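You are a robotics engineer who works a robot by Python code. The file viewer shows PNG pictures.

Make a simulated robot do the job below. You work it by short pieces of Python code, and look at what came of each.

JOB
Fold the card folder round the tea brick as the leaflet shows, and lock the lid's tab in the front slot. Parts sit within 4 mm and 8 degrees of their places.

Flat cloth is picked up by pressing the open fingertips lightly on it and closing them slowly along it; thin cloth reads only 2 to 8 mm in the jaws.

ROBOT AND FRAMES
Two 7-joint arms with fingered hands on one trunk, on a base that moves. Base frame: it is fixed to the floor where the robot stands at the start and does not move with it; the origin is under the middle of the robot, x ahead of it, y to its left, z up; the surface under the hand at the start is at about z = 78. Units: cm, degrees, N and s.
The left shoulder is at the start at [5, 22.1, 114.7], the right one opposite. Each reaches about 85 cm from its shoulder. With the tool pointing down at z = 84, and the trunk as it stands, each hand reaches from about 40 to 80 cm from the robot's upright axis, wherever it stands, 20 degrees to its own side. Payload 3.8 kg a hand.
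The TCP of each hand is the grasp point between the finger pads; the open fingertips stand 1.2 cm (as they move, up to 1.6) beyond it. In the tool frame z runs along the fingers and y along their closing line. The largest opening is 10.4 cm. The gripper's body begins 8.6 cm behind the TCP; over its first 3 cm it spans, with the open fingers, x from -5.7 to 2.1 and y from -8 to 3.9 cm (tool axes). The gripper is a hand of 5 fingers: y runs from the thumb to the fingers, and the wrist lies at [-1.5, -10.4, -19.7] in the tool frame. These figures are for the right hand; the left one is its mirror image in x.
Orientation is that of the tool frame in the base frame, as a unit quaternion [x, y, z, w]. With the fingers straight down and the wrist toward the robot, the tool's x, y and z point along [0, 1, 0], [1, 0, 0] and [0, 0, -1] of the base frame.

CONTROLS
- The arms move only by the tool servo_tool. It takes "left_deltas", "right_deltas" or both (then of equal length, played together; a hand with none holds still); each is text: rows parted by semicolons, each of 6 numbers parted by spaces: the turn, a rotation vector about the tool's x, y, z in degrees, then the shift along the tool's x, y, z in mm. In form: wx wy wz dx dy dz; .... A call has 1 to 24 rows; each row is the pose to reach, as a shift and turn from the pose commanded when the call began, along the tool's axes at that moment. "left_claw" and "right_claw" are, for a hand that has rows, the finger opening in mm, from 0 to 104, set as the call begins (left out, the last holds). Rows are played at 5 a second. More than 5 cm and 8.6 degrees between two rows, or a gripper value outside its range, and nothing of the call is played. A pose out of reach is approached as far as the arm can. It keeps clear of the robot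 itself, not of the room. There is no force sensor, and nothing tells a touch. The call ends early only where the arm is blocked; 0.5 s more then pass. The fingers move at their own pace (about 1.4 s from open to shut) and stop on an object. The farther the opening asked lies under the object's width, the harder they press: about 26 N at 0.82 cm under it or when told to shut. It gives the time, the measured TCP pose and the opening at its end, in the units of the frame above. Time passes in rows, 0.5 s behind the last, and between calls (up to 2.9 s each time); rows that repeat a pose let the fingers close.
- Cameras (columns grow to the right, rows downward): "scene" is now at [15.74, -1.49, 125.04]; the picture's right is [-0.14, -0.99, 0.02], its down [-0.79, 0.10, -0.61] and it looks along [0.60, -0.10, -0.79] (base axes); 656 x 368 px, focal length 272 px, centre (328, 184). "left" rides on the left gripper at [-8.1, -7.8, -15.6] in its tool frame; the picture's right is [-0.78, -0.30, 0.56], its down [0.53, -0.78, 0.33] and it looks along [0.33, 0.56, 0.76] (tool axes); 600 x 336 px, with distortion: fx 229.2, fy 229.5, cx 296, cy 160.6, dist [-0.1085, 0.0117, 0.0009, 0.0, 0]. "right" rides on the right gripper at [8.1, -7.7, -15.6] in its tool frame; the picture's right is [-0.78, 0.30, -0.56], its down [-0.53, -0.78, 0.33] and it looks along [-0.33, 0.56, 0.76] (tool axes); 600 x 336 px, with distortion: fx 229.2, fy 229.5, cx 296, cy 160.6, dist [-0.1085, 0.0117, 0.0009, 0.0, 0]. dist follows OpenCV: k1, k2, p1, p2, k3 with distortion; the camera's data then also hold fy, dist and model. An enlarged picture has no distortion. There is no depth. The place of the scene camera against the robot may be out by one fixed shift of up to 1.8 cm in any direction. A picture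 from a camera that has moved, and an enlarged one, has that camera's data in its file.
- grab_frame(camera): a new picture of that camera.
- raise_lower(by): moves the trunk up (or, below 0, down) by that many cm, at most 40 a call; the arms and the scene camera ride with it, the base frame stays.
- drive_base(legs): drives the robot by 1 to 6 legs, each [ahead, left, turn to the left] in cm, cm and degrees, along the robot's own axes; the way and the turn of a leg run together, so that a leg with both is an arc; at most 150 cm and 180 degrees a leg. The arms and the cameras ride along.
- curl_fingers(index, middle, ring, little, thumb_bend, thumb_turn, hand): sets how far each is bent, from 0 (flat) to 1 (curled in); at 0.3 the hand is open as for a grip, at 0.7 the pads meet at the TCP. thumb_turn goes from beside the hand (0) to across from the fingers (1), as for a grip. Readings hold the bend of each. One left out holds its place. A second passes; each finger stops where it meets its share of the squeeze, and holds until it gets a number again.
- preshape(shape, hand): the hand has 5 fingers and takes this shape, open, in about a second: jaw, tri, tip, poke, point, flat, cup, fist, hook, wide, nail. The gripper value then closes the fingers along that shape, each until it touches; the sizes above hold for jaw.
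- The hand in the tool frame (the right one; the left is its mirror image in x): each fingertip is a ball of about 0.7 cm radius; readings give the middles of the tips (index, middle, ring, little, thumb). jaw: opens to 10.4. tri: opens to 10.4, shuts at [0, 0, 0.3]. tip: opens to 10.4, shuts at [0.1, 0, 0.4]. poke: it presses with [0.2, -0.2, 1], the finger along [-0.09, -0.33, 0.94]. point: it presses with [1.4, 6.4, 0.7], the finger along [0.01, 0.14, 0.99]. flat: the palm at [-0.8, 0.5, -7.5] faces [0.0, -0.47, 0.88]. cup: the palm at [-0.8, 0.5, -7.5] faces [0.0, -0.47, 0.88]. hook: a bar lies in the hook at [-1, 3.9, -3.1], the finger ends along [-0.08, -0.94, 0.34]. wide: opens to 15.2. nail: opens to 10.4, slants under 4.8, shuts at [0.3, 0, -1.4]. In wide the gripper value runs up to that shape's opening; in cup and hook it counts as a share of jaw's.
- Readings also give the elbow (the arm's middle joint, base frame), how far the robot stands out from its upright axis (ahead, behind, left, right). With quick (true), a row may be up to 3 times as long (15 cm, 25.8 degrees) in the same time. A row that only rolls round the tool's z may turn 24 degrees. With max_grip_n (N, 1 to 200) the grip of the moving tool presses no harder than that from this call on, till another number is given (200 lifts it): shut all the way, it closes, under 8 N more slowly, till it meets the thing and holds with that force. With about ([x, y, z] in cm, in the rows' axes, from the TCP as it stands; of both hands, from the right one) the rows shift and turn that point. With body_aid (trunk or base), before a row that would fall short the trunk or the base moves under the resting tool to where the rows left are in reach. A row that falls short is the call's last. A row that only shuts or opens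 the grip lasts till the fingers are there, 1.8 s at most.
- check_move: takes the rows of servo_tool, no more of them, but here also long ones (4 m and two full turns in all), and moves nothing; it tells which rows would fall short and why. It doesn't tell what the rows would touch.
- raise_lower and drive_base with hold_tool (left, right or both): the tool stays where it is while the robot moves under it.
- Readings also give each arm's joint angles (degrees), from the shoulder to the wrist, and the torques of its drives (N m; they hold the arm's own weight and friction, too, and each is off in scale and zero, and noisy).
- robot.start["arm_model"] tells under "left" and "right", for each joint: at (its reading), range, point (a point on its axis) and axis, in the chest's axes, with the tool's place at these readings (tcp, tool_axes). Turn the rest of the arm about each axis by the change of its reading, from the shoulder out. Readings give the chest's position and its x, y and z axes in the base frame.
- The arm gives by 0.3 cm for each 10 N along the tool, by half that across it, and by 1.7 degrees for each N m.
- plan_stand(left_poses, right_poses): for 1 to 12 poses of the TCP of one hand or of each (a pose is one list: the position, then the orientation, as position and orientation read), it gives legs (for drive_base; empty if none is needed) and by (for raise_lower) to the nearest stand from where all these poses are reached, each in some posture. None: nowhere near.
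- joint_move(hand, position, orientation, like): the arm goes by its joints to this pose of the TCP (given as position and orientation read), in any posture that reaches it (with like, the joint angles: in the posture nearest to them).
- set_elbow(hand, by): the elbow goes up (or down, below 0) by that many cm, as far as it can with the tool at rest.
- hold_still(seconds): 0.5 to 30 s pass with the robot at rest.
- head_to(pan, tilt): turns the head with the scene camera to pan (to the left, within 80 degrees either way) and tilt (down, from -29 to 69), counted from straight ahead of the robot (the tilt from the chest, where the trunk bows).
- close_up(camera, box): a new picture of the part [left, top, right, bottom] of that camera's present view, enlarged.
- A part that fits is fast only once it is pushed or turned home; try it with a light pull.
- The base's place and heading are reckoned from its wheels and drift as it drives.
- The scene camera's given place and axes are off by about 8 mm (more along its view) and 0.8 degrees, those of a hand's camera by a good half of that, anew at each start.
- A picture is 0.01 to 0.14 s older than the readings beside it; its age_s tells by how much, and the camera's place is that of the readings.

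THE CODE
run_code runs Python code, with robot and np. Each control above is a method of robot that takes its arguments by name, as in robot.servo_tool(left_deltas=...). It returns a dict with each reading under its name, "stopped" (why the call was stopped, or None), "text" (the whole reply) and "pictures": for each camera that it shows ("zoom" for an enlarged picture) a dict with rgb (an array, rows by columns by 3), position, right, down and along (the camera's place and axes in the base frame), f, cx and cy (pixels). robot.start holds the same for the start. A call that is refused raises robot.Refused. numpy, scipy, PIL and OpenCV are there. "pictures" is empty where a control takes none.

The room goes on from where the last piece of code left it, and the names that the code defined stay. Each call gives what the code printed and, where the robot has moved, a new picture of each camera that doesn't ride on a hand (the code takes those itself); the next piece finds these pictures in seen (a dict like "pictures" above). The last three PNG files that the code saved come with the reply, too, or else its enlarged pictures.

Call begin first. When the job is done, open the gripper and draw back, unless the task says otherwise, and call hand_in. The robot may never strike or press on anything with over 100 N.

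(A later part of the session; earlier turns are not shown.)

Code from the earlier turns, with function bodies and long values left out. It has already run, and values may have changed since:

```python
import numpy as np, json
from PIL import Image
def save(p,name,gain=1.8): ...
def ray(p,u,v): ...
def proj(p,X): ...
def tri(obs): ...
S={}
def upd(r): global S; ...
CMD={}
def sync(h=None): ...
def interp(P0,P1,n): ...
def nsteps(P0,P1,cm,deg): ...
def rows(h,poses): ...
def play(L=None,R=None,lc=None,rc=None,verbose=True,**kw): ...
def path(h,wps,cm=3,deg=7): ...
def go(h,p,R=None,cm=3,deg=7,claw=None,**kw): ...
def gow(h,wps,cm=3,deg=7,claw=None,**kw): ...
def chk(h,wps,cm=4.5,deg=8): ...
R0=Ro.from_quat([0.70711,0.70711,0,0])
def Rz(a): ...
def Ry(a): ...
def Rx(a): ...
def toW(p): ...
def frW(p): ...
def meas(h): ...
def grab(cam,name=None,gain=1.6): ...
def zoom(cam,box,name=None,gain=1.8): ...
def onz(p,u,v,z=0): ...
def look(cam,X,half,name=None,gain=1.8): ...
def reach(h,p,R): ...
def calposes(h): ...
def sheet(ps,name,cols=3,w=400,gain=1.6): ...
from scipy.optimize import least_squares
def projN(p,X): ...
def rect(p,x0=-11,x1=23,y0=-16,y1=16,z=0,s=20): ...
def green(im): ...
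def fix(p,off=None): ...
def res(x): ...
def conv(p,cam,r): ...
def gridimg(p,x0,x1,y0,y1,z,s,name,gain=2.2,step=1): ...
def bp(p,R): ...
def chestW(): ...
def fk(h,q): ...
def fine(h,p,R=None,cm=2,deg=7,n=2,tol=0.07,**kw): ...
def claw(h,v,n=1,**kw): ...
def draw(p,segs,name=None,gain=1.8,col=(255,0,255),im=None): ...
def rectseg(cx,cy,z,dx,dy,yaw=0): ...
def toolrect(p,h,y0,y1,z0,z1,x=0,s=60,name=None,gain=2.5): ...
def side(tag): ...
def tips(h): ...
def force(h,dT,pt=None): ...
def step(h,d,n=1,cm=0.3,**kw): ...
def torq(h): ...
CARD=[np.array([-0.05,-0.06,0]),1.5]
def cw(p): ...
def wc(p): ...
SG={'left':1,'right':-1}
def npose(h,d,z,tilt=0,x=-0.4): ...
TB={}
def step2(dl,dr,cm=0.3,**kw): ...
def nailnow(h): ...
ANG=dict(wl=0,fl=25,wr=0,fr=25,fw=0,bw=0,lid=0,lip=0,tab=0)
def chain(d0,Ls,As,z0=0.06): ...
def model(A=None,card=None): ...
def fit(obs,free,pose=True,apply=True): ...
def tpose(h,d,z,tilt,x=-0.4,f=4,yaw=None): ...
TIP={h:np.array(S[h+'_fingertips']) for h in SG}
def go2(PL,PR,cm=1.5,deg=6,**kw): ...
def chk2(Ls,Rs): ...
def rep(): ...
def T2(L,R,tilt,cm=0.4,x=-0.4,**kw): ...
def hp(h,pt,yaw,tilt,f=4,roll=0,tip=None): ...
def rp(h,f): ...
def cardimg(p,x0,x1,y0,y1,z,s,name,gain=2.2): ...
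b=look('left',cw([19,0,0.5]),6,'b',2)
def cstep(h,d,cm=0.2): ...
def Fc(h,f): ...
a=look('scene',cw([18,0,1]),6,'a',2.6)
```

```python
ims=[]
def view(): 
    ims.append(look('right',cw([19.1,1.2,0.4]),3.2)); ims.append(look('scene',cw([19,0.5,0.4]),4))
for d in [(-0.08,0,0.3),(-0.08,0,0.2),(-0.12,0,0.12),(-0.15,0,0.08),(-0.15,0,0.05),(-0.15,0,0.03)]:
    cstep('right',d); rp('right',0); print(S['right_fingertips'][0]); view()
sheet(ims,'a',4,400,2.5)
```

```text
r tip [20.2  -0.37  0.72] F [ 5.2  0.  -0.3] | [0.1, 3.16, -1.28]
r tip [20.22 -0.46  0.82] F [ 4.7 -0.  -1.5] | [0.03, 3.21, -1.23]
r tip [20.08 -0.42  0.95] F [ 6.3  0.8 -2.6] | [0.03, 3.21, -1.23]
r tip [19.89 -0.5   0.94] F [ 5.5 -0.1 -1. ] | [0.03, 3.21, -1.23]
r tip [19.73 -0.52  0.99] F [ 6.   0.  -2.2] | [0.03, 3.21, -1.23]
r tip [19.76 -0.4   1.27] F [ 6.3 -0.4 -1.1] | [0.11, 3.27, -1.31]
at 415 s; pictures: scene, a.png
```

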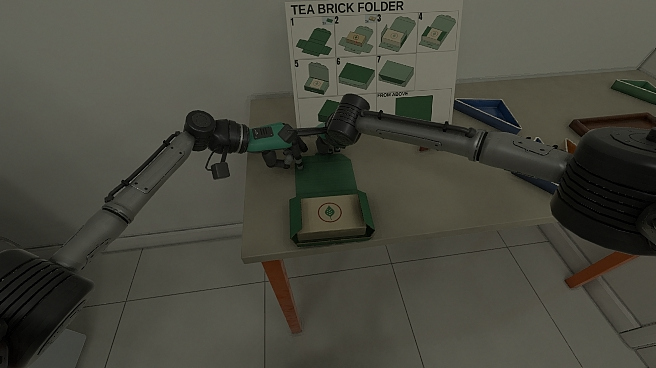

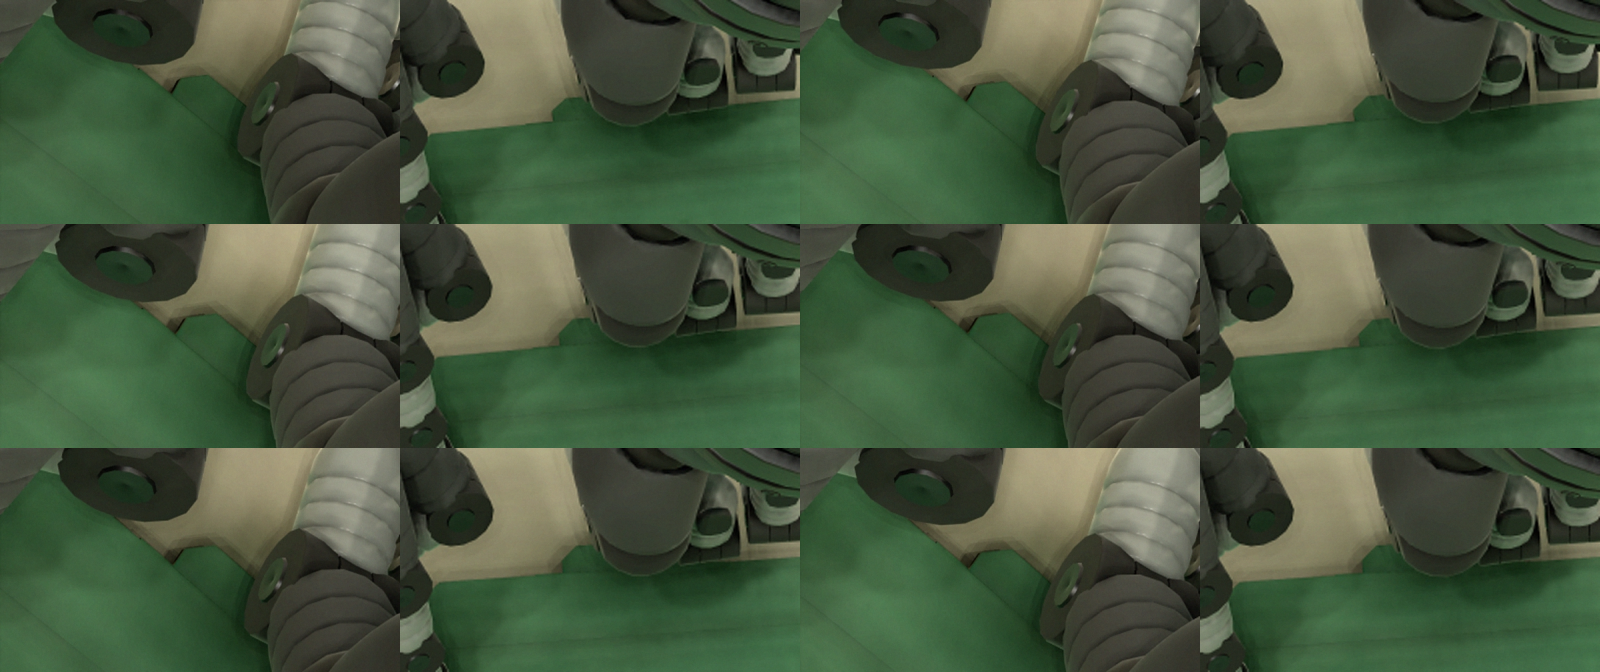

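```python
rp('left',0); cstep('left',[0,0,-0.2]); rp('left',0); print(S['left_fingertips'][0])
ims=[]
for d in [(-0.03,0,0.12),(-0.06,0,0.12),(-0.1,0,0.08),(-0.12,0,0.05)]:
    cstep('right',d); rp('right',0); rp('left',0); print(S['right_fingertips'][0]); view()
sheet(ims,'a',4,400,2.5)
```

```text
l tip [15.14  5.49  0.59] F [-2.3 -1.   7.4] | l tip [15.14  5.49  0.56] F [-3.4  0.5 10.9] | [-0.17, -0.04, 0.33]
r tip [19.77 -0.56  1.27] F [ 5.1 -0.9 -0.2] | l tip [15.13  5.51  0.55] F [-2.6  0.  10.3] | [0.02, 3.36, -1.19]
r tip [19.34 -0.49  1.6 ] F [ 1.3  0.2 -1.7] | l tip [15.16  5.51  0.53] F [-1.5 -0.1  9.4] | [0.08, 3.0, -1.3]
r tip [19.16 -0.47  1.68] F [ 0.6  0.1 -0.7] | l tip [15.17  5.45  0.55] F [-1.9  0.6  9.1] | [0.08, 3.0, -1.3]
r tip [19.07 -0.41  1.7 ] F [ 1.   0.3 -1.4] | l tip [15.12  5.58  0.75] F [-2.7  1.7  8.8] | [0.08, 3.0, -1.3]
at 419 s; pictures: scene, a.png
```

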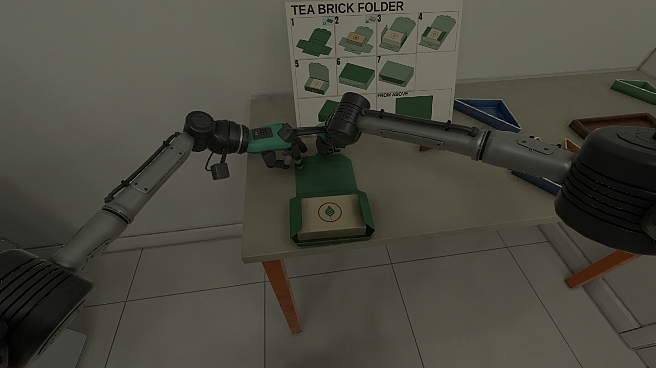

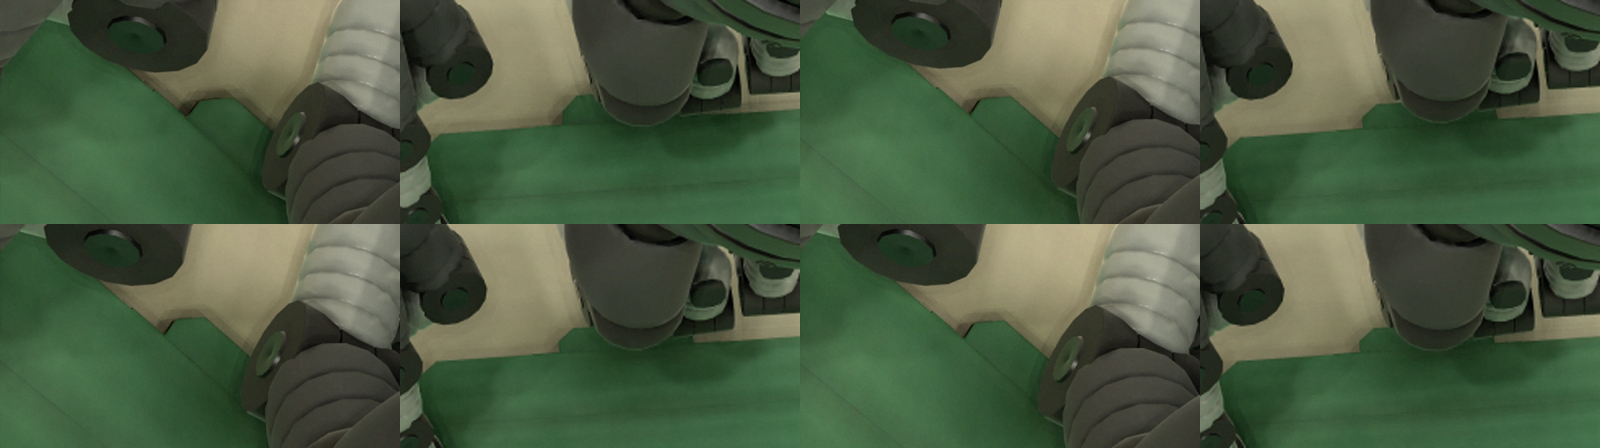

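```python
cstep('right',[0,0,1.5],cm=0.6); sync('right'); gow('right',[hp('right',[18,-4,8],5,0,0),hp('right',[16,-12,10],10,0,0)],cm=2)
cstep('left',[0,0,2],cm=0.5); sync('left')
CAMAX={'left':np.array([[-0.78,-0.30,0.56],[0.53,-0.78,0.33],[0.33,0.56,0.76]]),'right':np.array([[-0.78,0.30,-0.56],[-0.53,-0.78,0.33],[-0.33,0.56,0.76]])}
p=look('scene',cw([9,0,1]),22,'a',2.2)
b=look('scene',cw([17,0,0]),11); cardimg(b,12,24,-9,9,0.12,55,'b');
```

```text
right at [ 13.14 -12.28   8.63] err [0.14 0.11 0.05] rot 0.4 open 0.83
at 424 s; pictures: scene, a.png, b.png
```

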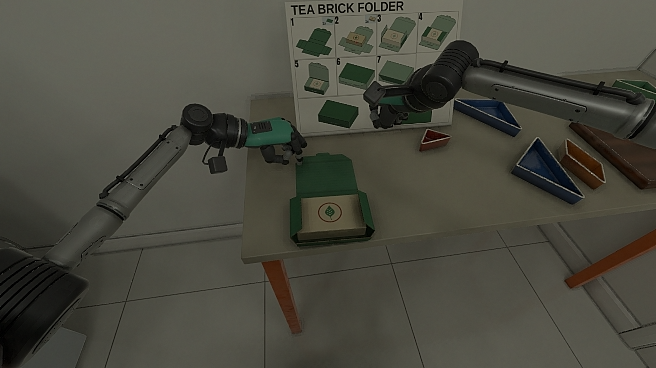

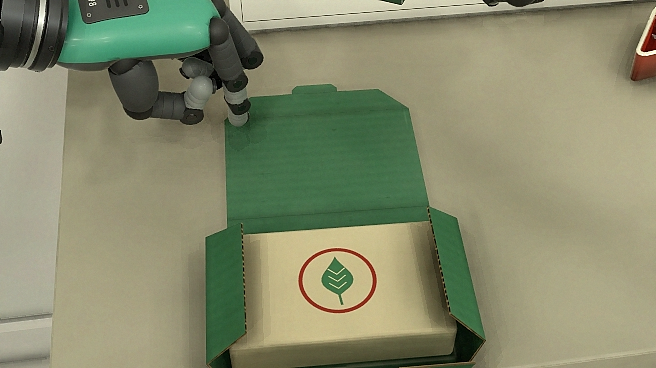

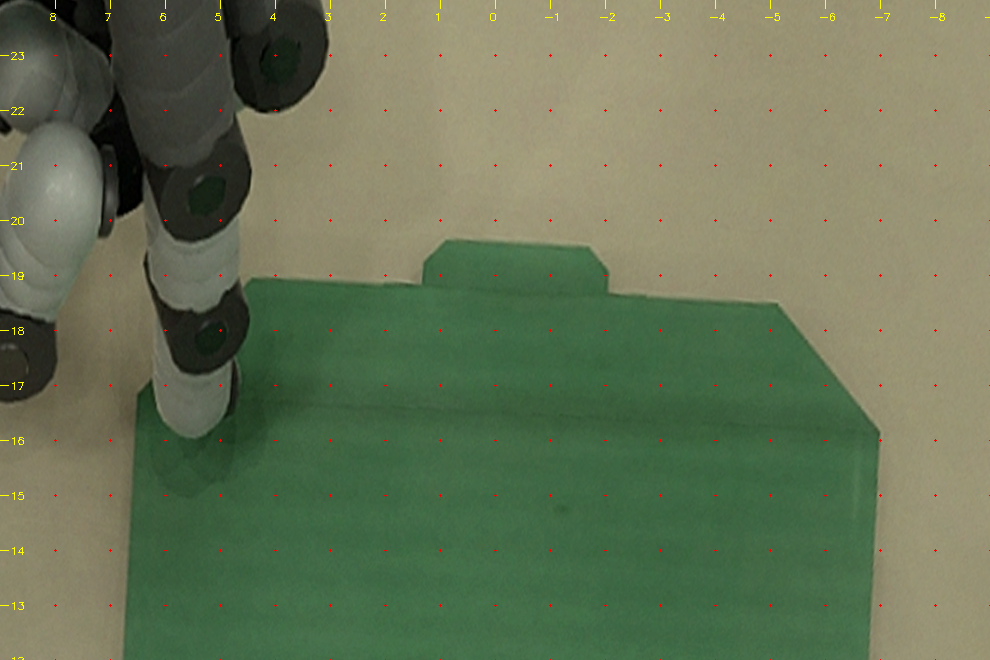

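```python
# new card pose from the lip corners
Pl=cw([18.95,4.42,0]); Pr=cw([18.47,-5.15,0]); d=Pl-Pr; th=np.degrees(np.arctan2(d[1],d[0]))-90
CARD[1]=th; CARD[0]=(Pl+Pr)/2-Rz(th).apply([19.1,0,0]); print(CARD)
gow('right',[(np.array([8,-20,14.]),CMD['right'][1])],cm=2)
TIP['left']=np.array(S['left_fingertips'])
def wp(h,pt,yaw,tilt,f=4,roll=0):
    R=Rz(yaw)*Ry(-tilt)*Rx(roll)*R0
    return np.array(pt,float)-R.apply(TIP[h][f]),R
f0=cw([14,0,0])
gow('left',[wp('left',f0+[0,0,2.5],-65,15,0)],cm=1.5)
fine('left',*wp('left',f0+[0,0,1.2],-65,15,0),cm=0.6); TB['left']=torq('left')
for i in range(8):
    step('left',[0,0,-0.15]); F=force('left',torq('left')-TB['left'])
    if F[2]>5.5: break
print(tips('left')[0],F)
cstep('left',[3.3,0,0],cm=0.4); print(tips('left')[0],force('left',torq('left')-TB['left']),S['left_fingertips'][0])
a=look('scene',[8,2,1],25,'a',2.2)
```

```text
[array([-2.37, -1.42,  0.  ]), np.float64(5.87454468437214)]
right at [  8.19 -20.05  14.03] err [ 0.19 -0.05  0.03] rot 0.3 open 0.83
left at [11.89  0.26  2.93] err [0.07 0.03 0.12] rot 0.3 open 0.0
left at [11.79  0.22  1.41] err [-0.03 -0.01 -0.1 ] rot 0.4 open 0.0
[11.69  0.06  0.83] [-0.58  1.28  5.71]
[14.86  0.18  0.75] [-1.99  0.13  4.68] [-0.23, 0.12, 0.31]
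at 435 s; pictures: scene, a.png
```

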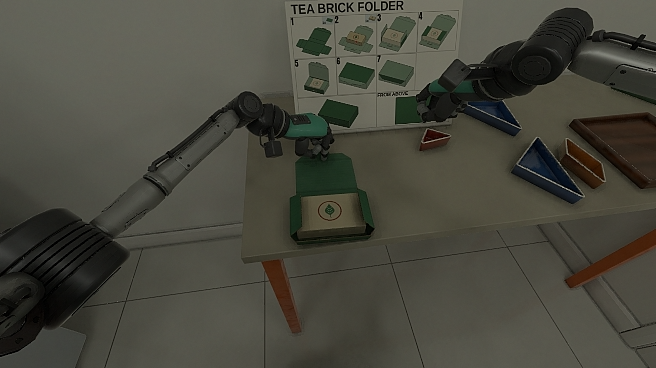

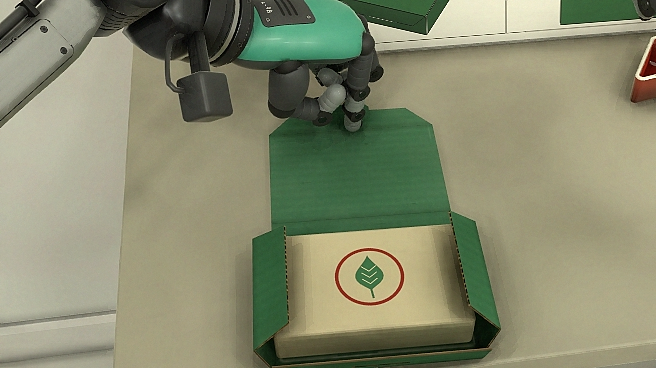

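```python
cstep('left',[0,0,2],cm=0.5); sync()
gow('left',[wp('left',[8,10,11],-75,25,0),wp('left',[-2,14,12],-84,40,0)],cm=2)
for h in SG: upd(robot.preshape(shape='jaw',hand=h))
play(L=[CMD['left']]*12,R=[CMD['right']]*12,lc=40,rc=40)
for h in SG: TIP[h]=np.array(S[h+'_fingertips']); print(TIP[h].tolist())
sync(); gow('right',[wp('right',[0,-20,12],60,25),hp('right',[-0.4,-15,8],90,45)],cm=2)
a=look('scene',cw([0,0,2]),13); draw(a,model()[1],'a',2.2)
def sq(c,yaw,d,z=2.65,tilt=45):
    out=[]
    for h in('left','right'):
        s=SG[h]; pt=np.array(c)+Rz(yaw).apply([-0.4,s*d,z]); hy=-90*s+(yaw if h=='left' else 6+(yaw-6)*0.3)
        out.append(wp(h,pt,hy,tilt))
    return out
A=[sq(CARD[0],6,10),sq(CARD[0],6,7),sq([2.5,-0.5,0],28,7),sq([2.5,-0.5,0],50,7),sq([2.5,-0.5,0],50,10)]
print(chk2([x[0] for x in A],[x[1] for x in A]))
```

```text
left at [-1.75 14.32 12.32] err [-0.05  0.08  0.08] rot 0.1 open 0.0
left at [-1.74 14.33 12.29] err [-0.04  0.08  0.05] rot 0.1 open 4.08
right at [  8.05 -20.04  14.05] err [-0.02  0.04  0.  ] rot 0.1 open 3.97
[[-0.57, 2.69, 0.35], [1.07, 2.67, 0.49], [2.73, 2.64, 0.14], [4.33, 2.97, -1.22], [0.02, -2.77, 0.22]]
[[0.63, 2.69, 0.41], [-1.14, 2.67, 0.46], [-2.66, 2.78, 0.14], [-4.32, 2.98, -1.22], [-0.02, -2.81, 0.29]]
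right at [ -1.42 -14.4   10.25] err [0.01 0.22 0.06] rot 0.4 open 3.97
right hand would fall short: row 4, 5 (row 4: the arm is stretched; short by 0.9 cm and 2.0 degrees; the last pose is in reach with the trunk moved by -15.0 cm; with body_aid the robot looks for a place from which the rows are in reach)
left fingertips at the last pose, as now bent (base frame): [[51.0, 14.3, 84.3], [52.4, 15.3, 84.3], [53.5, 16.4, 84.5], [54.4, 18.0, 85.6], [49.1, 17.9, 80.5]]
right fingertips at the last pose, as now bent (base frame): [[60.0, 5.6, 84.5], [61.7, 5.8, 84.5], [63.4, 5.9, 84.7], [65.0, 5.2, 85.7], [61.0, 1.8, 80.6]]
at 448 s; pictures: scene, a.png
```

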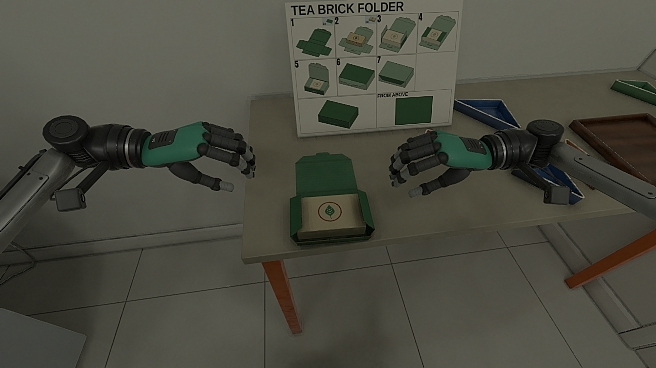

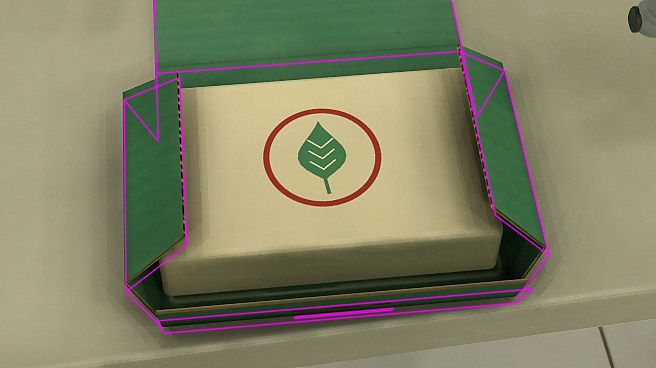

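```python
p=a
fit([(p,'fwl',156,310),(p,'fwr',531,280),(p,'lf1',125,284),(p,'rf1',548,248),(p,'lf2',184,237),(p,'rf2',495,208),(p,'lb2',178,72),(p,'rb2',458,44),(p,'lb1',123,94),(p,'rb1',503,62)],['wl','fl','wr','fr','fw'])
print('brick',wc(onz(p,322,157,3.1)))
def sq(c,yaw,d,z=2.65,tilt=45):
    out=[]
    for h in('left','right'):
        s=SG[h]; pt=np.array(c)+Rz(yaw).apply([-0.4,s*d,z]); hy=-90*s+(6+(yaw-6)*0.7 if h=='left' else 4)
        out.append(wp(h,pt,hy,tilt))
    return out
c0,y0=CARD[0].copy(),CARD[1]; c1=np.array([2.3,-0.8,0]); y1=46
A=[sq(c0,y0,10),sq(c0,y0,7),sq(c1,y1,7),sq(c1,y1,10)]
t=chk2([x[0] for x in A],[x[1] for x in A]); print(t[:200])
if t.startswith('every'):
    sync(); go2(*sq(c0,y0,11,5),verbose=False); go2(*sq(c0,y0,10),cm=1,verbose=False); sync(); go2(*sq(c0,y0,9.2),verbose=False)
    for h in SG: TB[h]=torq(h)
    go2(*sq(c0,y0,7.6),cm=0.3,verbose=False); go2(*sq(c0,y0,7.0),cm=0.2,verbose=False); rep()
    ims=[]
    for k in range(3):
        P=[sq(c0+(c1-c0)*min(1,t*1.5),y0+(y1-y0)*t,7.0) for t in np.linspace(k/3,(k+1)/3,9)[1:]]
        play(L=[x[0] for x in P],R=[x[1] for x in P],verbose=False); CARD[0]=c0+(c1-c0)*min(1,(k+1)/2); CARD[1]=y0+(y1-y0)*(k+1)/3; rep()
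        ims.append(look('scene',cw([3,0,2]),20))
        if abs(Fc('left',4)[1]-Fc('right',4)[1])<3: break
    sheet(ims,'a',2,656,2.2)
```

```text
card [array([-2.05, -1.38,  0.  ]), np.float64(5.9628627065225945)] {'wl': np.float64(69.4), 'fl': np.float64(71.4), 'wr': np.float64(74.4), 'fr': np.float64(60.4), 'fw': np.float64(71.3)} res [ 0.03  0.04 -0.01 -0.04 -0.02  0.   -0.02 -0.03  0.03  0.02 -0.03 -0.03 -0.01 -0.04  0.04  0.04 -0.02 -0.02  0.01  0.07]
brick [0.14 0.23 3.1 ]
every row is in reach
left fingertips at the last pose, as now bent (base frame): [[50.2, 14.1, 84.3], [51.8, 14.7, 84.3], [53.2, 15.5, 84.5], [54.5, 16.7, 85.6], [49.4, 18.1, 80.5]]
right fingertips 
l tip [-0.24  7.24  2.25] F [-0.3  4.9  0.2] | r tip [-0.44 -7.33  2.96] F [ 0.  -3.3  0.8]
l tip [-0.39  7.32  2.27] F [-1.2  4.4 -1. ] | r tip [-0.54 -7.42  2.82] F [ 1.3 -6.4 -0.2]
l tip [-0.42  7.17  2.39] F [-4.2  7.5  0. ] | r tip [-0.78 -7.34  2.85] F [ 2.3 -8.2  0.4]
l tip [-0.46  7.15  2.46] F [-7.6  7.7  1.1] | r tip [-0.46 -7.35  2.73] F [ 3.7 -8.3  0. ]
at 460 s; pictures: scene, a.png
```

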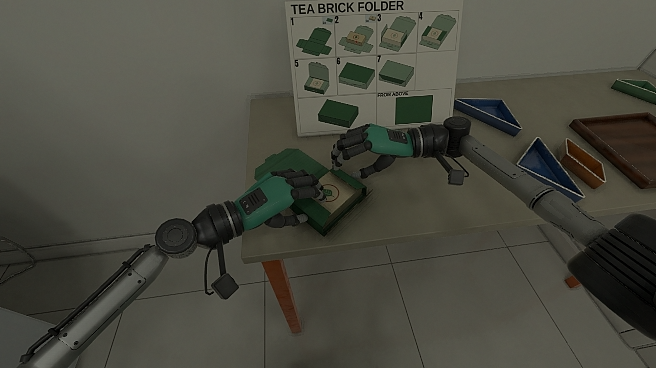

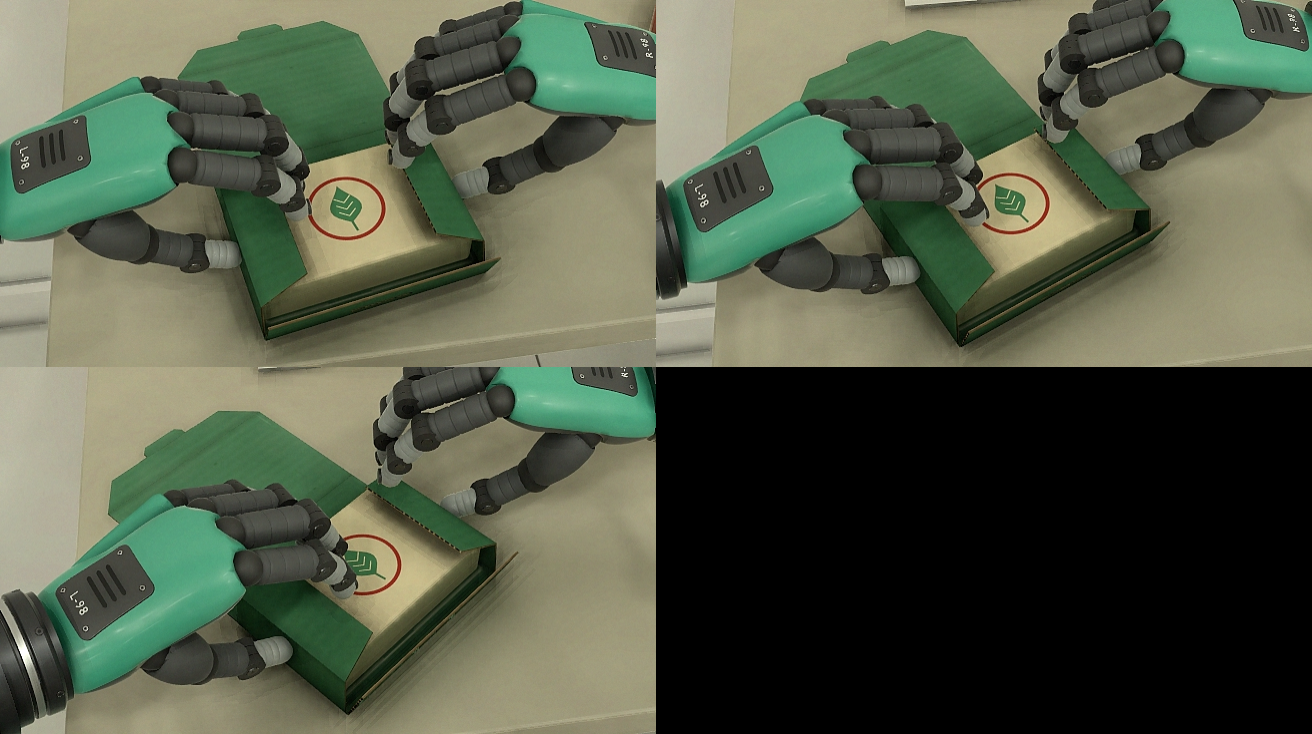

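```python
go2(*sq(c1,y1,8.2),cm=0.3,verbose=False); go2(*sq(c1,y1,10.5),cm=0.6,verbose=False); sync(); go2(*sq(c1,y1,11.5,9),cm=1.5,verbose=False)
go2(wp('left',[-4,18,13],-70,35),wp('right',[2,-17,11],85,40),cm=2)
upd(robot.preshape(shape='poke',hand='left')); upd(robot.hold_still(seconds=2)); TIP['left']=np.array(S['left_fingertips']); sync()
a=look('scene',cw([6,0,1]),20); draw(a,model()[1],'a',2.2);
```

```text
left at [-3.02 16.   14.76] err [ 0.27  0.02 -0.01] rot 0.2 open 4.0
right at [  2.04 -14.87  12.89] err [-0.11  0.17 -0.14] rot 0.2 open 3.96
at 470 s; pictures: scene, a.png
```

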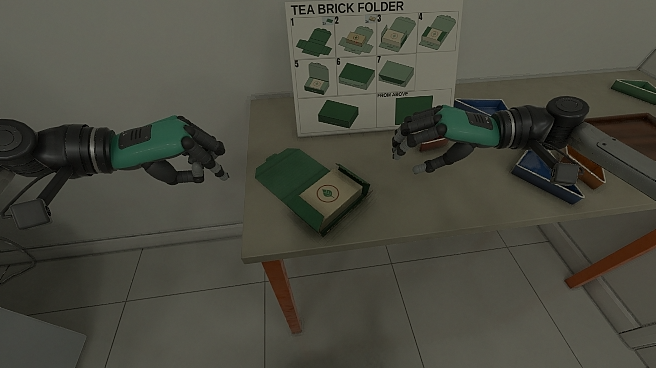

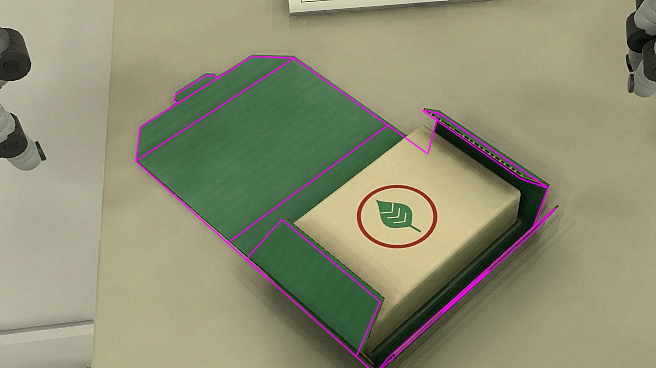

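```python
CARD[0]=cw([0.12,-0.08,0])
f0=cw([13,-7.7,0]); print(f0)
print(chk('left',[wp('left',f0+[0,0,0.7],-40,12,0),wp('left',[7,13,0.7],-25,12,0)])['text'][:150])
gow('left',[wp('left',[10,10,10],-50,20,0),wp('left',f0+[0,0,3],-40,12,0)],cm=2)
fine('left',*wp('left',f0+[0,0,1.15],-40,12,0),cm=0.6); TB['left']=torq('left')
for i in range(6):
    step('left',[0,0,-0.15]); F=force('left',torq('left')-TB['left'])
    if F[2]>2.5 and tips('left')[0][2]<0.85: break
print(tips('left')[0],F)
zc=(CMD['left'][0]+CMD['left'][1].apply(TIP['left'][0]))[2]
q=cw([-1.3,0,0]); ims=[]
for a0,a1 in [(0,12),(12,32)]:
    play(L=[wp('left',q+Rz(t).apply(f0-q)+[0,0,zc],-40+t*0.3,12,0) for t in np.arange(a0+2,a1+0.1,2)]); print(tips('left')[0],force('left',torq('left')-TB['left']))
    ims.append(look('scene',[5,5,1],22))
sheet(ims,'a',2,656,2.2)
```

```text
[17.01  3.23  0.  ]
every row is in reach
left fingertips at the last pose, as now bent (base frame): [[62.5, 22.2, 78.7], [62.2, 23.9, 83.5], [62.8, 25.6, 84.2], [63.3, 
left at [16.85  3.66  3.2 ] err [-0.31  0.15 -0.08] rot 0.4 open 0.0
left at [17.17  3.65  1.5 ] err [0.01 0.13 0.07] rot 0.7 open 0.0
[17.24  3.47  0.84] [ 0.81 -0.41  3.62]
left at [15.98  6.5   0.98] err [ 0.2  -0.13  0.3 ] rot 0.5 open 0.0
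[15.87  6.29  0.7 ] [ 2.53 -3.2   3.03]
left at [12.23 10.78  1.03] err [ 0.09 -0.21  0.35] rot 0.6 open 0.0
[12.31 10.48  0.78] [ 2.92 -3.35  2.03]
at 481 s; pictures: scene, a.png
```

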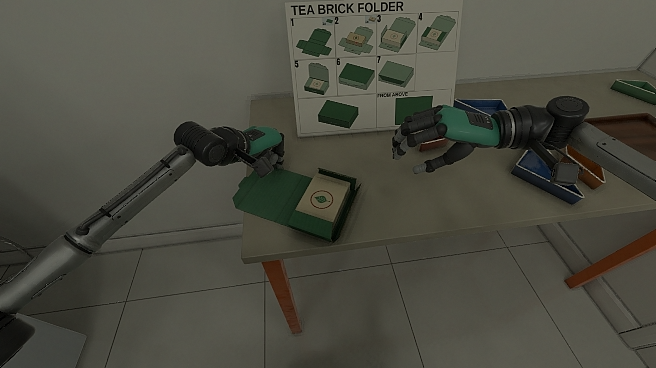

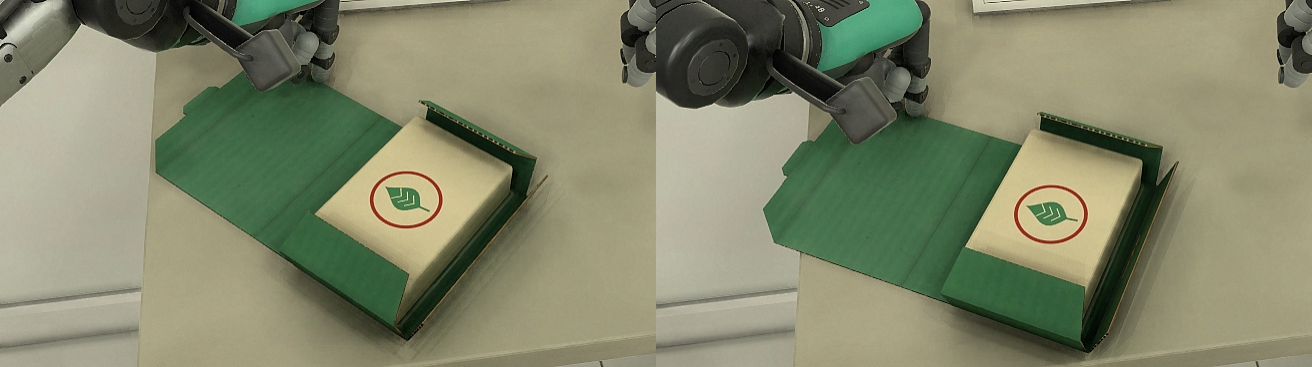

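```python
play(L=[wp('left',q+Rz(t).apply(f0-q)+[0,0,zc],-40+t*0.3,12,0) for t in np.arange(34,50.1,2)])
step('left',[0.4,0,0.2]); step('left',[0,0,3],cm=1); sync('left')
gow('left',[wp('left',[4,24,12],-60,25,0)],cm=2)
a=look('scene',[1,7,1],20,'a',2.2)
```

```text
left at [ 7.9  13.51  0.91] err [ 0.13 -0.12  0.23] rot 0.4 open 0.0
left at [ 4.26 24.27 12.03] err [ 0.06  0.   -0.23] rot 0.3 open 0.0
at 487 s; pictures: scene, a.png
```

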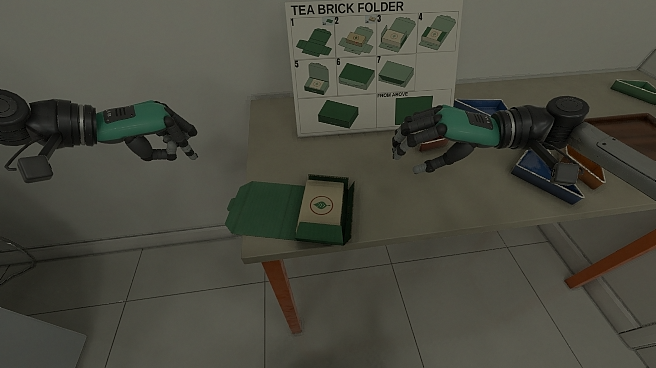

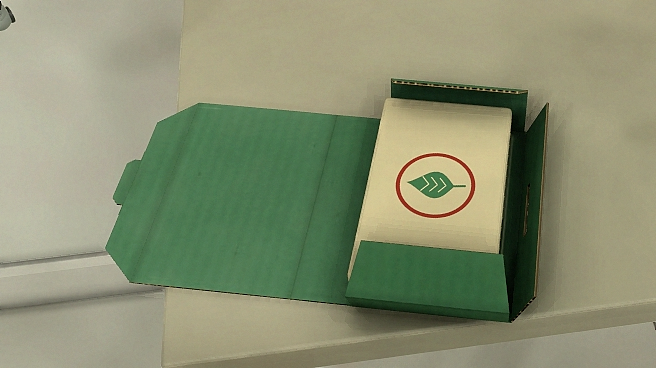

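```python
p=a; CARD[0]=np.array([1.,0,0]); CARD[1]=88
fit([(p,'Bl2',130,282),(p,'Br2',199,102),(p,'Bl3',105,251),(p,'Br3',157,123),(p,'fwl',536,297),(p,'fwr',549,102),(p,'lb1',346,296),(p,'lb2',360,240),(p,'lf2',503,254)],['fw','wl','fl'])
print('brick',wc(onz(p,435,185,3.1)),'table edge',wc(onz(p,179,110,0)),wc(onz(p,166,288,0)))
go('right',*wp('right',[2,-22,14],80,35),cm=2)
r=upd(robot.drive_base(legs=[[-4,10,0]])); print(r['stopped'],toW(S['robot x, y, heading'][:2]+[78]),S['robot x, y, heading']); sync()
a=look('scene',cw([7,0,1]),18); draw(a,model()[1],'a',2.2);
```

```text
card [array([-0.33,  0.32,  0.  ]), np.float64(84.0629742910403)] {'fw': np.float64(69.0), 'wl': np.float64(70.5), 'fl': np.float64(68.5)} res [ 0.05  0.03  0.    0.1  -0.   -0.12 -0.01  0.01  0.03 -0.03 -0.04  0.04 -0.04 -0.01  0.    0.01  0.    0.  ]
brick [0.16 0.21 3.1 ] table edge [17.95 -6.09  0.  ] [14.71  6.82  0.  ]
right at [  2.35 -19.97  16.15] err [ 0.   -0.08  0.3 ] rot 0.4 open 3.96
None [-52.04  10.27   0.  ] [4.6, 32.71, -12.7]
at 490 s; pictures: scene, a.png
```

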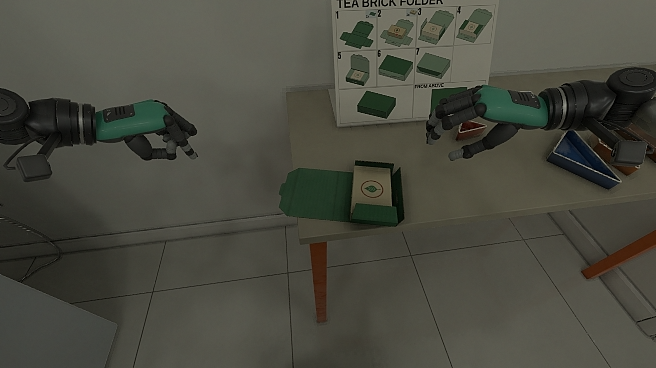

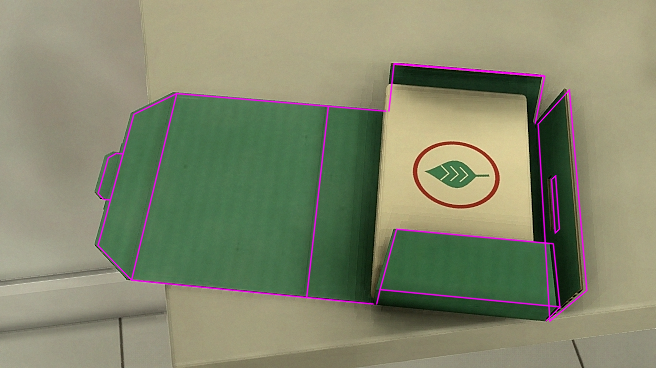

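```python
upd(robot.preshape(shape='poke',hand='right')); upd(robot.preshape(shape='jaw',hand='left')); claw('left',15,14)
for h in SG: TIP[h]=np.array(S[h+'_fingertips']); print(TIP[h].tolist())
sync()
b=look('scene',cw([17,0,0]),10); cardimg(b,12,23,-8,8,0.12,55,'b');
print(chk2([hp('left',[24,0,3],180,50),hp('left',[20.5,0,-0.5],180,50),hp('left',[16.3,0,2.3],180,58)],[hp('right',[5,1,10],0,25,0),hp('right',[12.5,1,0.8],0,22,0),hp('right',[12.5,1,0.8],0,22,0)])[:200])
gow('right',[hp('right',[2,1,12],0,25,0),hp('right',[12.8,1,8],0,20,0),hp('right',[12.8,1,3],0,20,0)],cm=2)
fine('right',*hp('right',[12.8,1,1.3],0,20,0),cm=0.8); TB['right']=torq('right')
for i in range(8):
    step('right',[0,0,-0.15]); F=Fc('right',0)
    if F[2]>6: break
rp('right',0)
gow('left',[hp('left',[25,0,4],180,45),hp('left',[22.5,0,-0.3],180,50)],cm=2)
fine('left',*hp('left',[21.2,0,-0.4],180,50),cm=0.5); TB['left']=torq('left'); rp('left',4)
a=look('scene',cw([18,0,1]),9,'a',2.4); c=look('left',cw([19.5,0,0]),5,'c',2)
```

```text
left at [ 0.3  34.54 12.02] err [-0.04 -0.22  0.11] rot 0.3 open 1.38
[[-0.61, 1.42, 0.43], [1.09, 1.37, 0.38], [2.69, 1.46, -0.04], [4.26, 1.7, -1.2], [-0.02, -1.58, 0.27]]
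[[0.29, 0.02, 0.25], [-1.0, -0.42, -4.79], [-2.43, -0.66, -5.56], [-3.72, -0.78, -6.04], [0.59, -0.31, -4.09]]
every row is in reach
left fingertips at the last pose, as now bent (base frame): [[56.9, 25.4, 82.8], [58.5, 24.9, 82.7], [60.1, 24.6, 83.0], [61.9, 25.0, 83.8], [58.0, 26.8, 80.2]]
right fingertips 
right at [ 0.29 13.09  3.43] err [0.02 0.07 0.2 ] rot 0.4 open 0.0
right at [ 0.33 12.9   1.5 ] err [ 0.05 -0.12 -0.03] rot 0.2 open 0.0
r tip [12.72  0.74  0.79] F [-1.3  0.9  6.1] | left at [ 1.85 21.8   1.19] err [-0.07 -0.1   0.11] rot 0.1 open 1.38
left at [ 2.   20.45  0.86] err [ 0.21 -0.15 -0.12] rot 0.2 open 1.38
l tip [20.97 -0.26 -0.46] F [0. 0. 0.] |
at 509 s; pictures: scene, b.png, a.png, c.png
```

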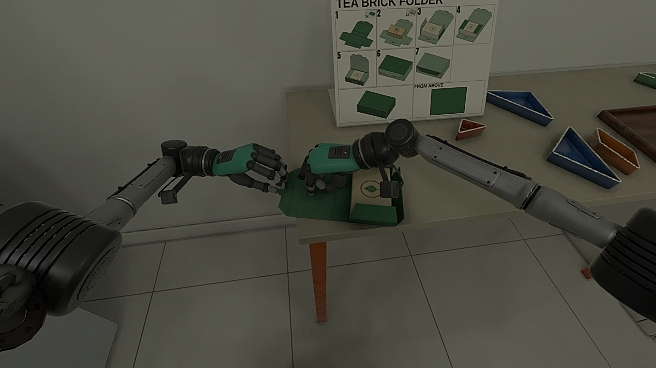

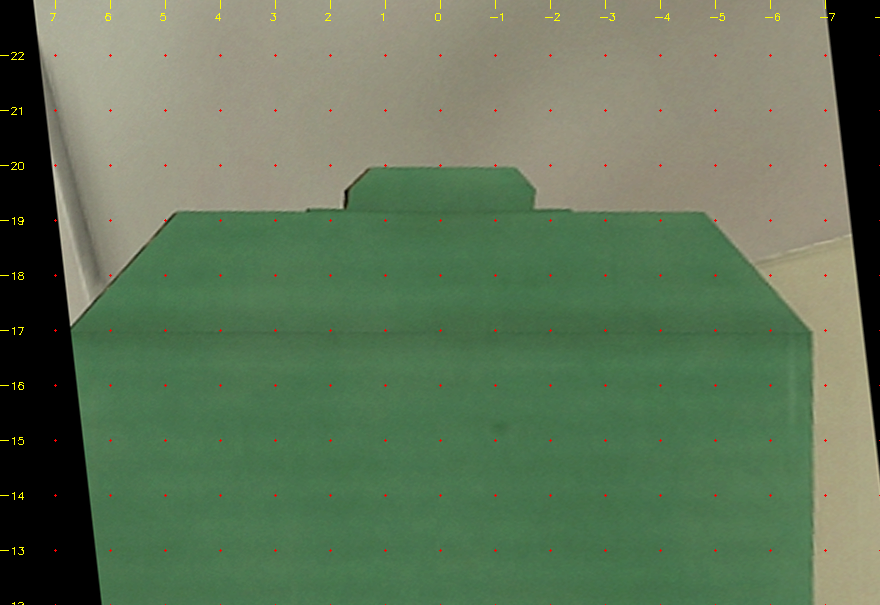

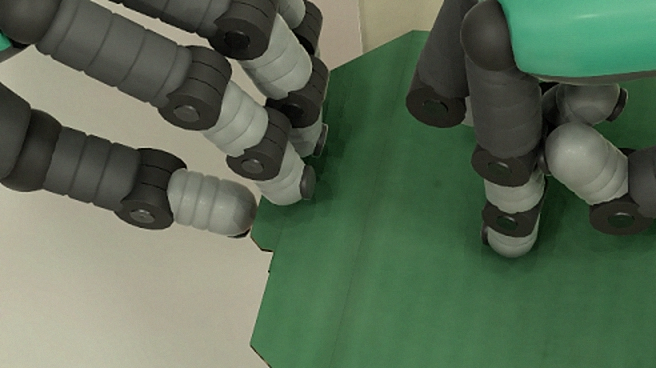

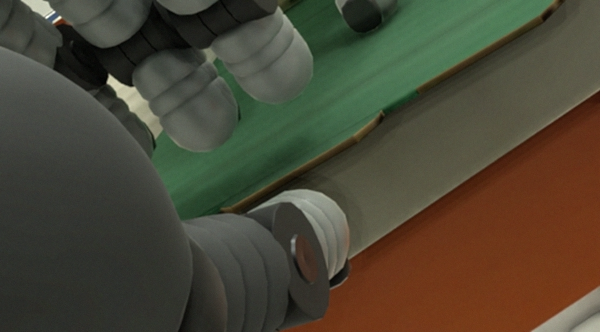

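```python
ims=[]
def view():
    ims.append(look('scene',cw([19,0.8,0.6]),4.2)); ims.append(look('left',cw([19.3,1.5,0.6]),3.2))
def lmove(x,z,tilt=50,y=0.2,cm=0.2):
    go('left',*hp('left',[x,y,z],180,tilt),cm=cm,deg=3,verbose=False)
for x,z in [(20.65,-0.3),(20.5,0.2),(20.25,0.55),(19.95,0.8),(19.7,0.95),(19.5,1.05)]:
    lmove(x,z); rp('left',4); rp('right',0); print(); view()
sheet(ims,'a',4,400,2.5)
```

```text
l tip [20.61  0.29 -0.5 ] F [-0.9 -0.4 -0.3] | r tip [12.91  0.66  0.67] F [ 0.3 -0.3  4.8] | 
l tip [20.4   0.23  0.03] F [-0.5  0.2 -0.7] | r tip [12.87  0.81  0.59] F [-0.9  0.3  4.5] | 
l tip [20.23  0.28  0.45] F [ 1.6  0.5 -0.1] | r tip [13.02  0.76  0.58] F [-1.6  0.4  4.7] | 
l tip [19.95  0.19  0.59] F [ 3.5  0.8 -0.2] | r tip [13.04  0.72  0.67] F [-2.6  0.3  5.3] | 
l tip [19.68  0.04  0.96] F [2.8 0.5 0. ] | r tip [13.    0.68  0.61] F [-0.5 -0.5  4.4] | 
l tip [19.34  0.16  1.03] F [ 2.8  0.4 -0. ] | r tip [12.98  0.69  0.6 ] F [-1.1  0.2  4.8] |
at 515 s; pictures: scene, a.png
```

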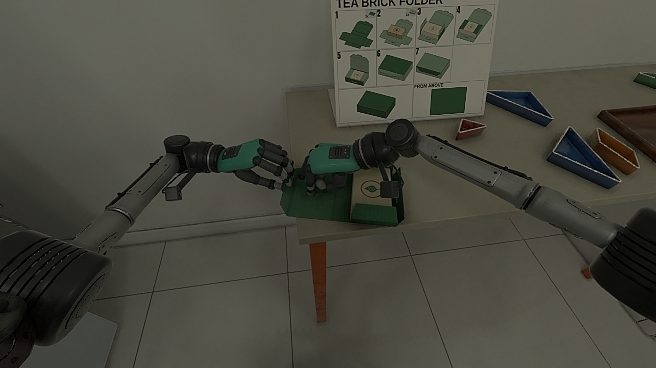

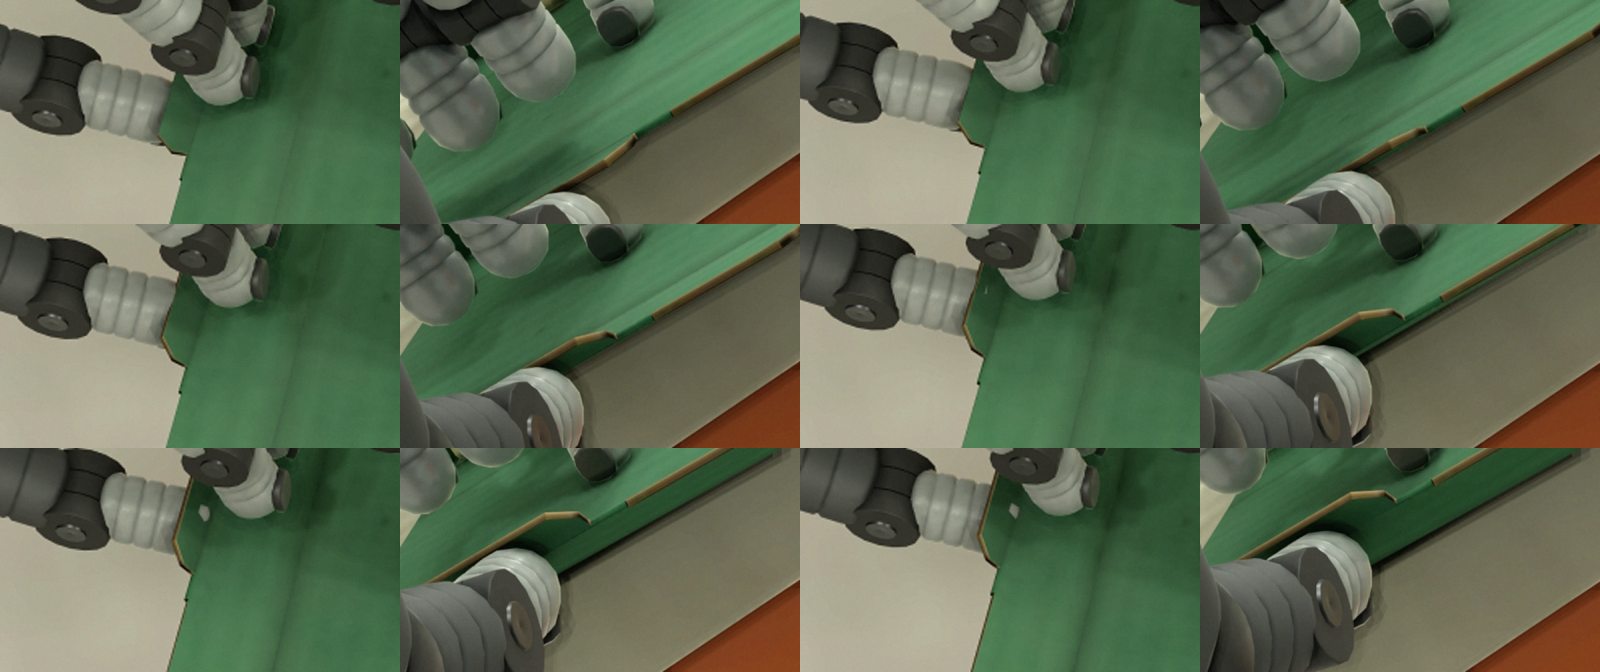

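```python
a1=look('scene',cw([18.5,2.5,0.6]),5,None); c1_=look('left',cw([18.8,2.8,0.8]),4.5,None)
lmove(20.6,0.3); lmove(21.6,0.0); rp('left',4)
a2=look('scene',cw([18.5,2.5,0.6]),5,None); c2_=look('left',cw([18.8,2.8,0.8]),4.5,None)
def pair(ps,name,gain=2.5):
    ims_=[np.clip(p['rgb']*float(gain),0,255).astype(np.uint8) if isinstance(p,dict) else p for p in ps]
    ims_=[np.pad(i,((0,368-i.shape[0]),(0,656-i.shape[1]),(0,0))) for i in ims_]
    while len(ims_)%2: ims_.append(np.zeros_like(ims_[0]))
    Image.fromarray(np.vstack([np.hstack(ims_[i:i+2]) for i in range(0,len(ims_),2)])).save(name+'.png')
pair([a1,c1_,a2,c2_],'a')
```

```text
l tip [21.4   0.19 -0.11] F [-1.2  0.6 -0.7] |
at 518 s; pictures: scene, a.png
```

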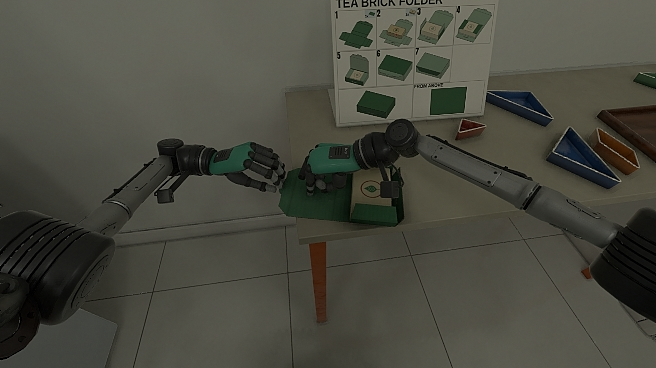

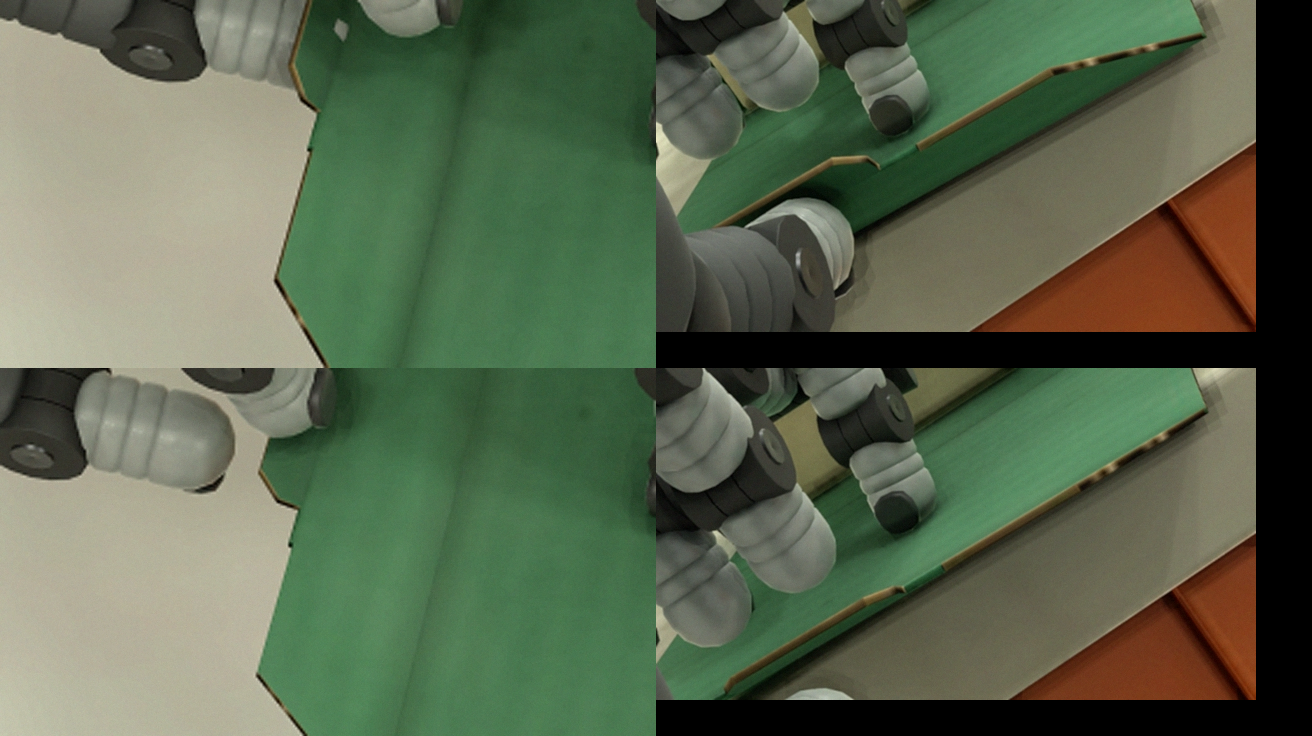

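```python
def fit2(obs,free,apply=True,cams=True):
    ps=[]; 
    for o in obs:
        if not any(o[0] is q for q in ps): ps.append(o[0])
    def f(x):
        A=dict(ANG); A.update(zip(free,x[2:2+len(free)])); K,_=model(A,[CARD[0]+[x[0],x[1],0],CARD[1]]); sh=x[2+len(free):].reshape(-1,2); out=[]
        for p,k,u,v in obs:
            i=[j for j,q in enumerate(ps) if q is p][0]
            out.append((proj(p,K[k])-[u,v])*np.linalg.norm(K[k]-p['position'])/p['f']+sh[i])
        return np.concatenate(out+[0.25*sh.ravel(),0.05*x[:2]])
    s=least_squares(f,np.r_[0,0,[ANG[k] for k in free],np.zeros(2*len(ps))]); x=s.x
    print('shift',Rz(-CARD[1]).apply([x[0],x[1],0])[:2],{k:round(float(v),1) for k,v in zip(free,x[2:])},'camshift',x[2+len(free):],'maxres %.2f'%np.abs(s.fun[:2*len(obs)]).max())
    if apply: ANG.update(zip(free,x[2:2+len(free)])); CARD[0]=CARD[0]+[x[0],x[1],0]
ANG.update(lip=25,tab=30)
fit2([(a1,'Bl3',277,280),(a1,'Bl4',317,112),(a1,'Bl5',302,97),(a1,'Bl6',292,64),(c1_,'Bl2',1204-656,36),(c1_,'Bl3',1053-656,70),(c1_,'Bl4',879-656,166),(c1_,'Bl5',866-656,159),(c1_,'Bl6',833-656,162)],['lip','tab'],apply=False)
fit2([(a2,'Bl3',258,676-368),(a2,'Bl4',298,509-368),(a2,'Bl5',279,501-368),(a2,'Bl6',260,472-368),(c2_,'Bl2',1206-656,412-368),(c2_,'Bl3',1080-656,486-368),(c2_,'Bl4',903-656,590-368),(c2_,'Bl6',866-656,602-368)],['lip','tab'])
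```

```text
shift [0.04 0.03] {'lip': 35.5, 'tab': 17.0} camshift [-0.04 -0.04  0.14  0.12] maxres 0.05
shift [0.1  0.02] {'lip': 14.7, 'tab': 10.8} camshift [ 0.02 -0.01  0.08  0.11] maxres 0.06
at 518 s; pictures: none, as the robot has not moved
```

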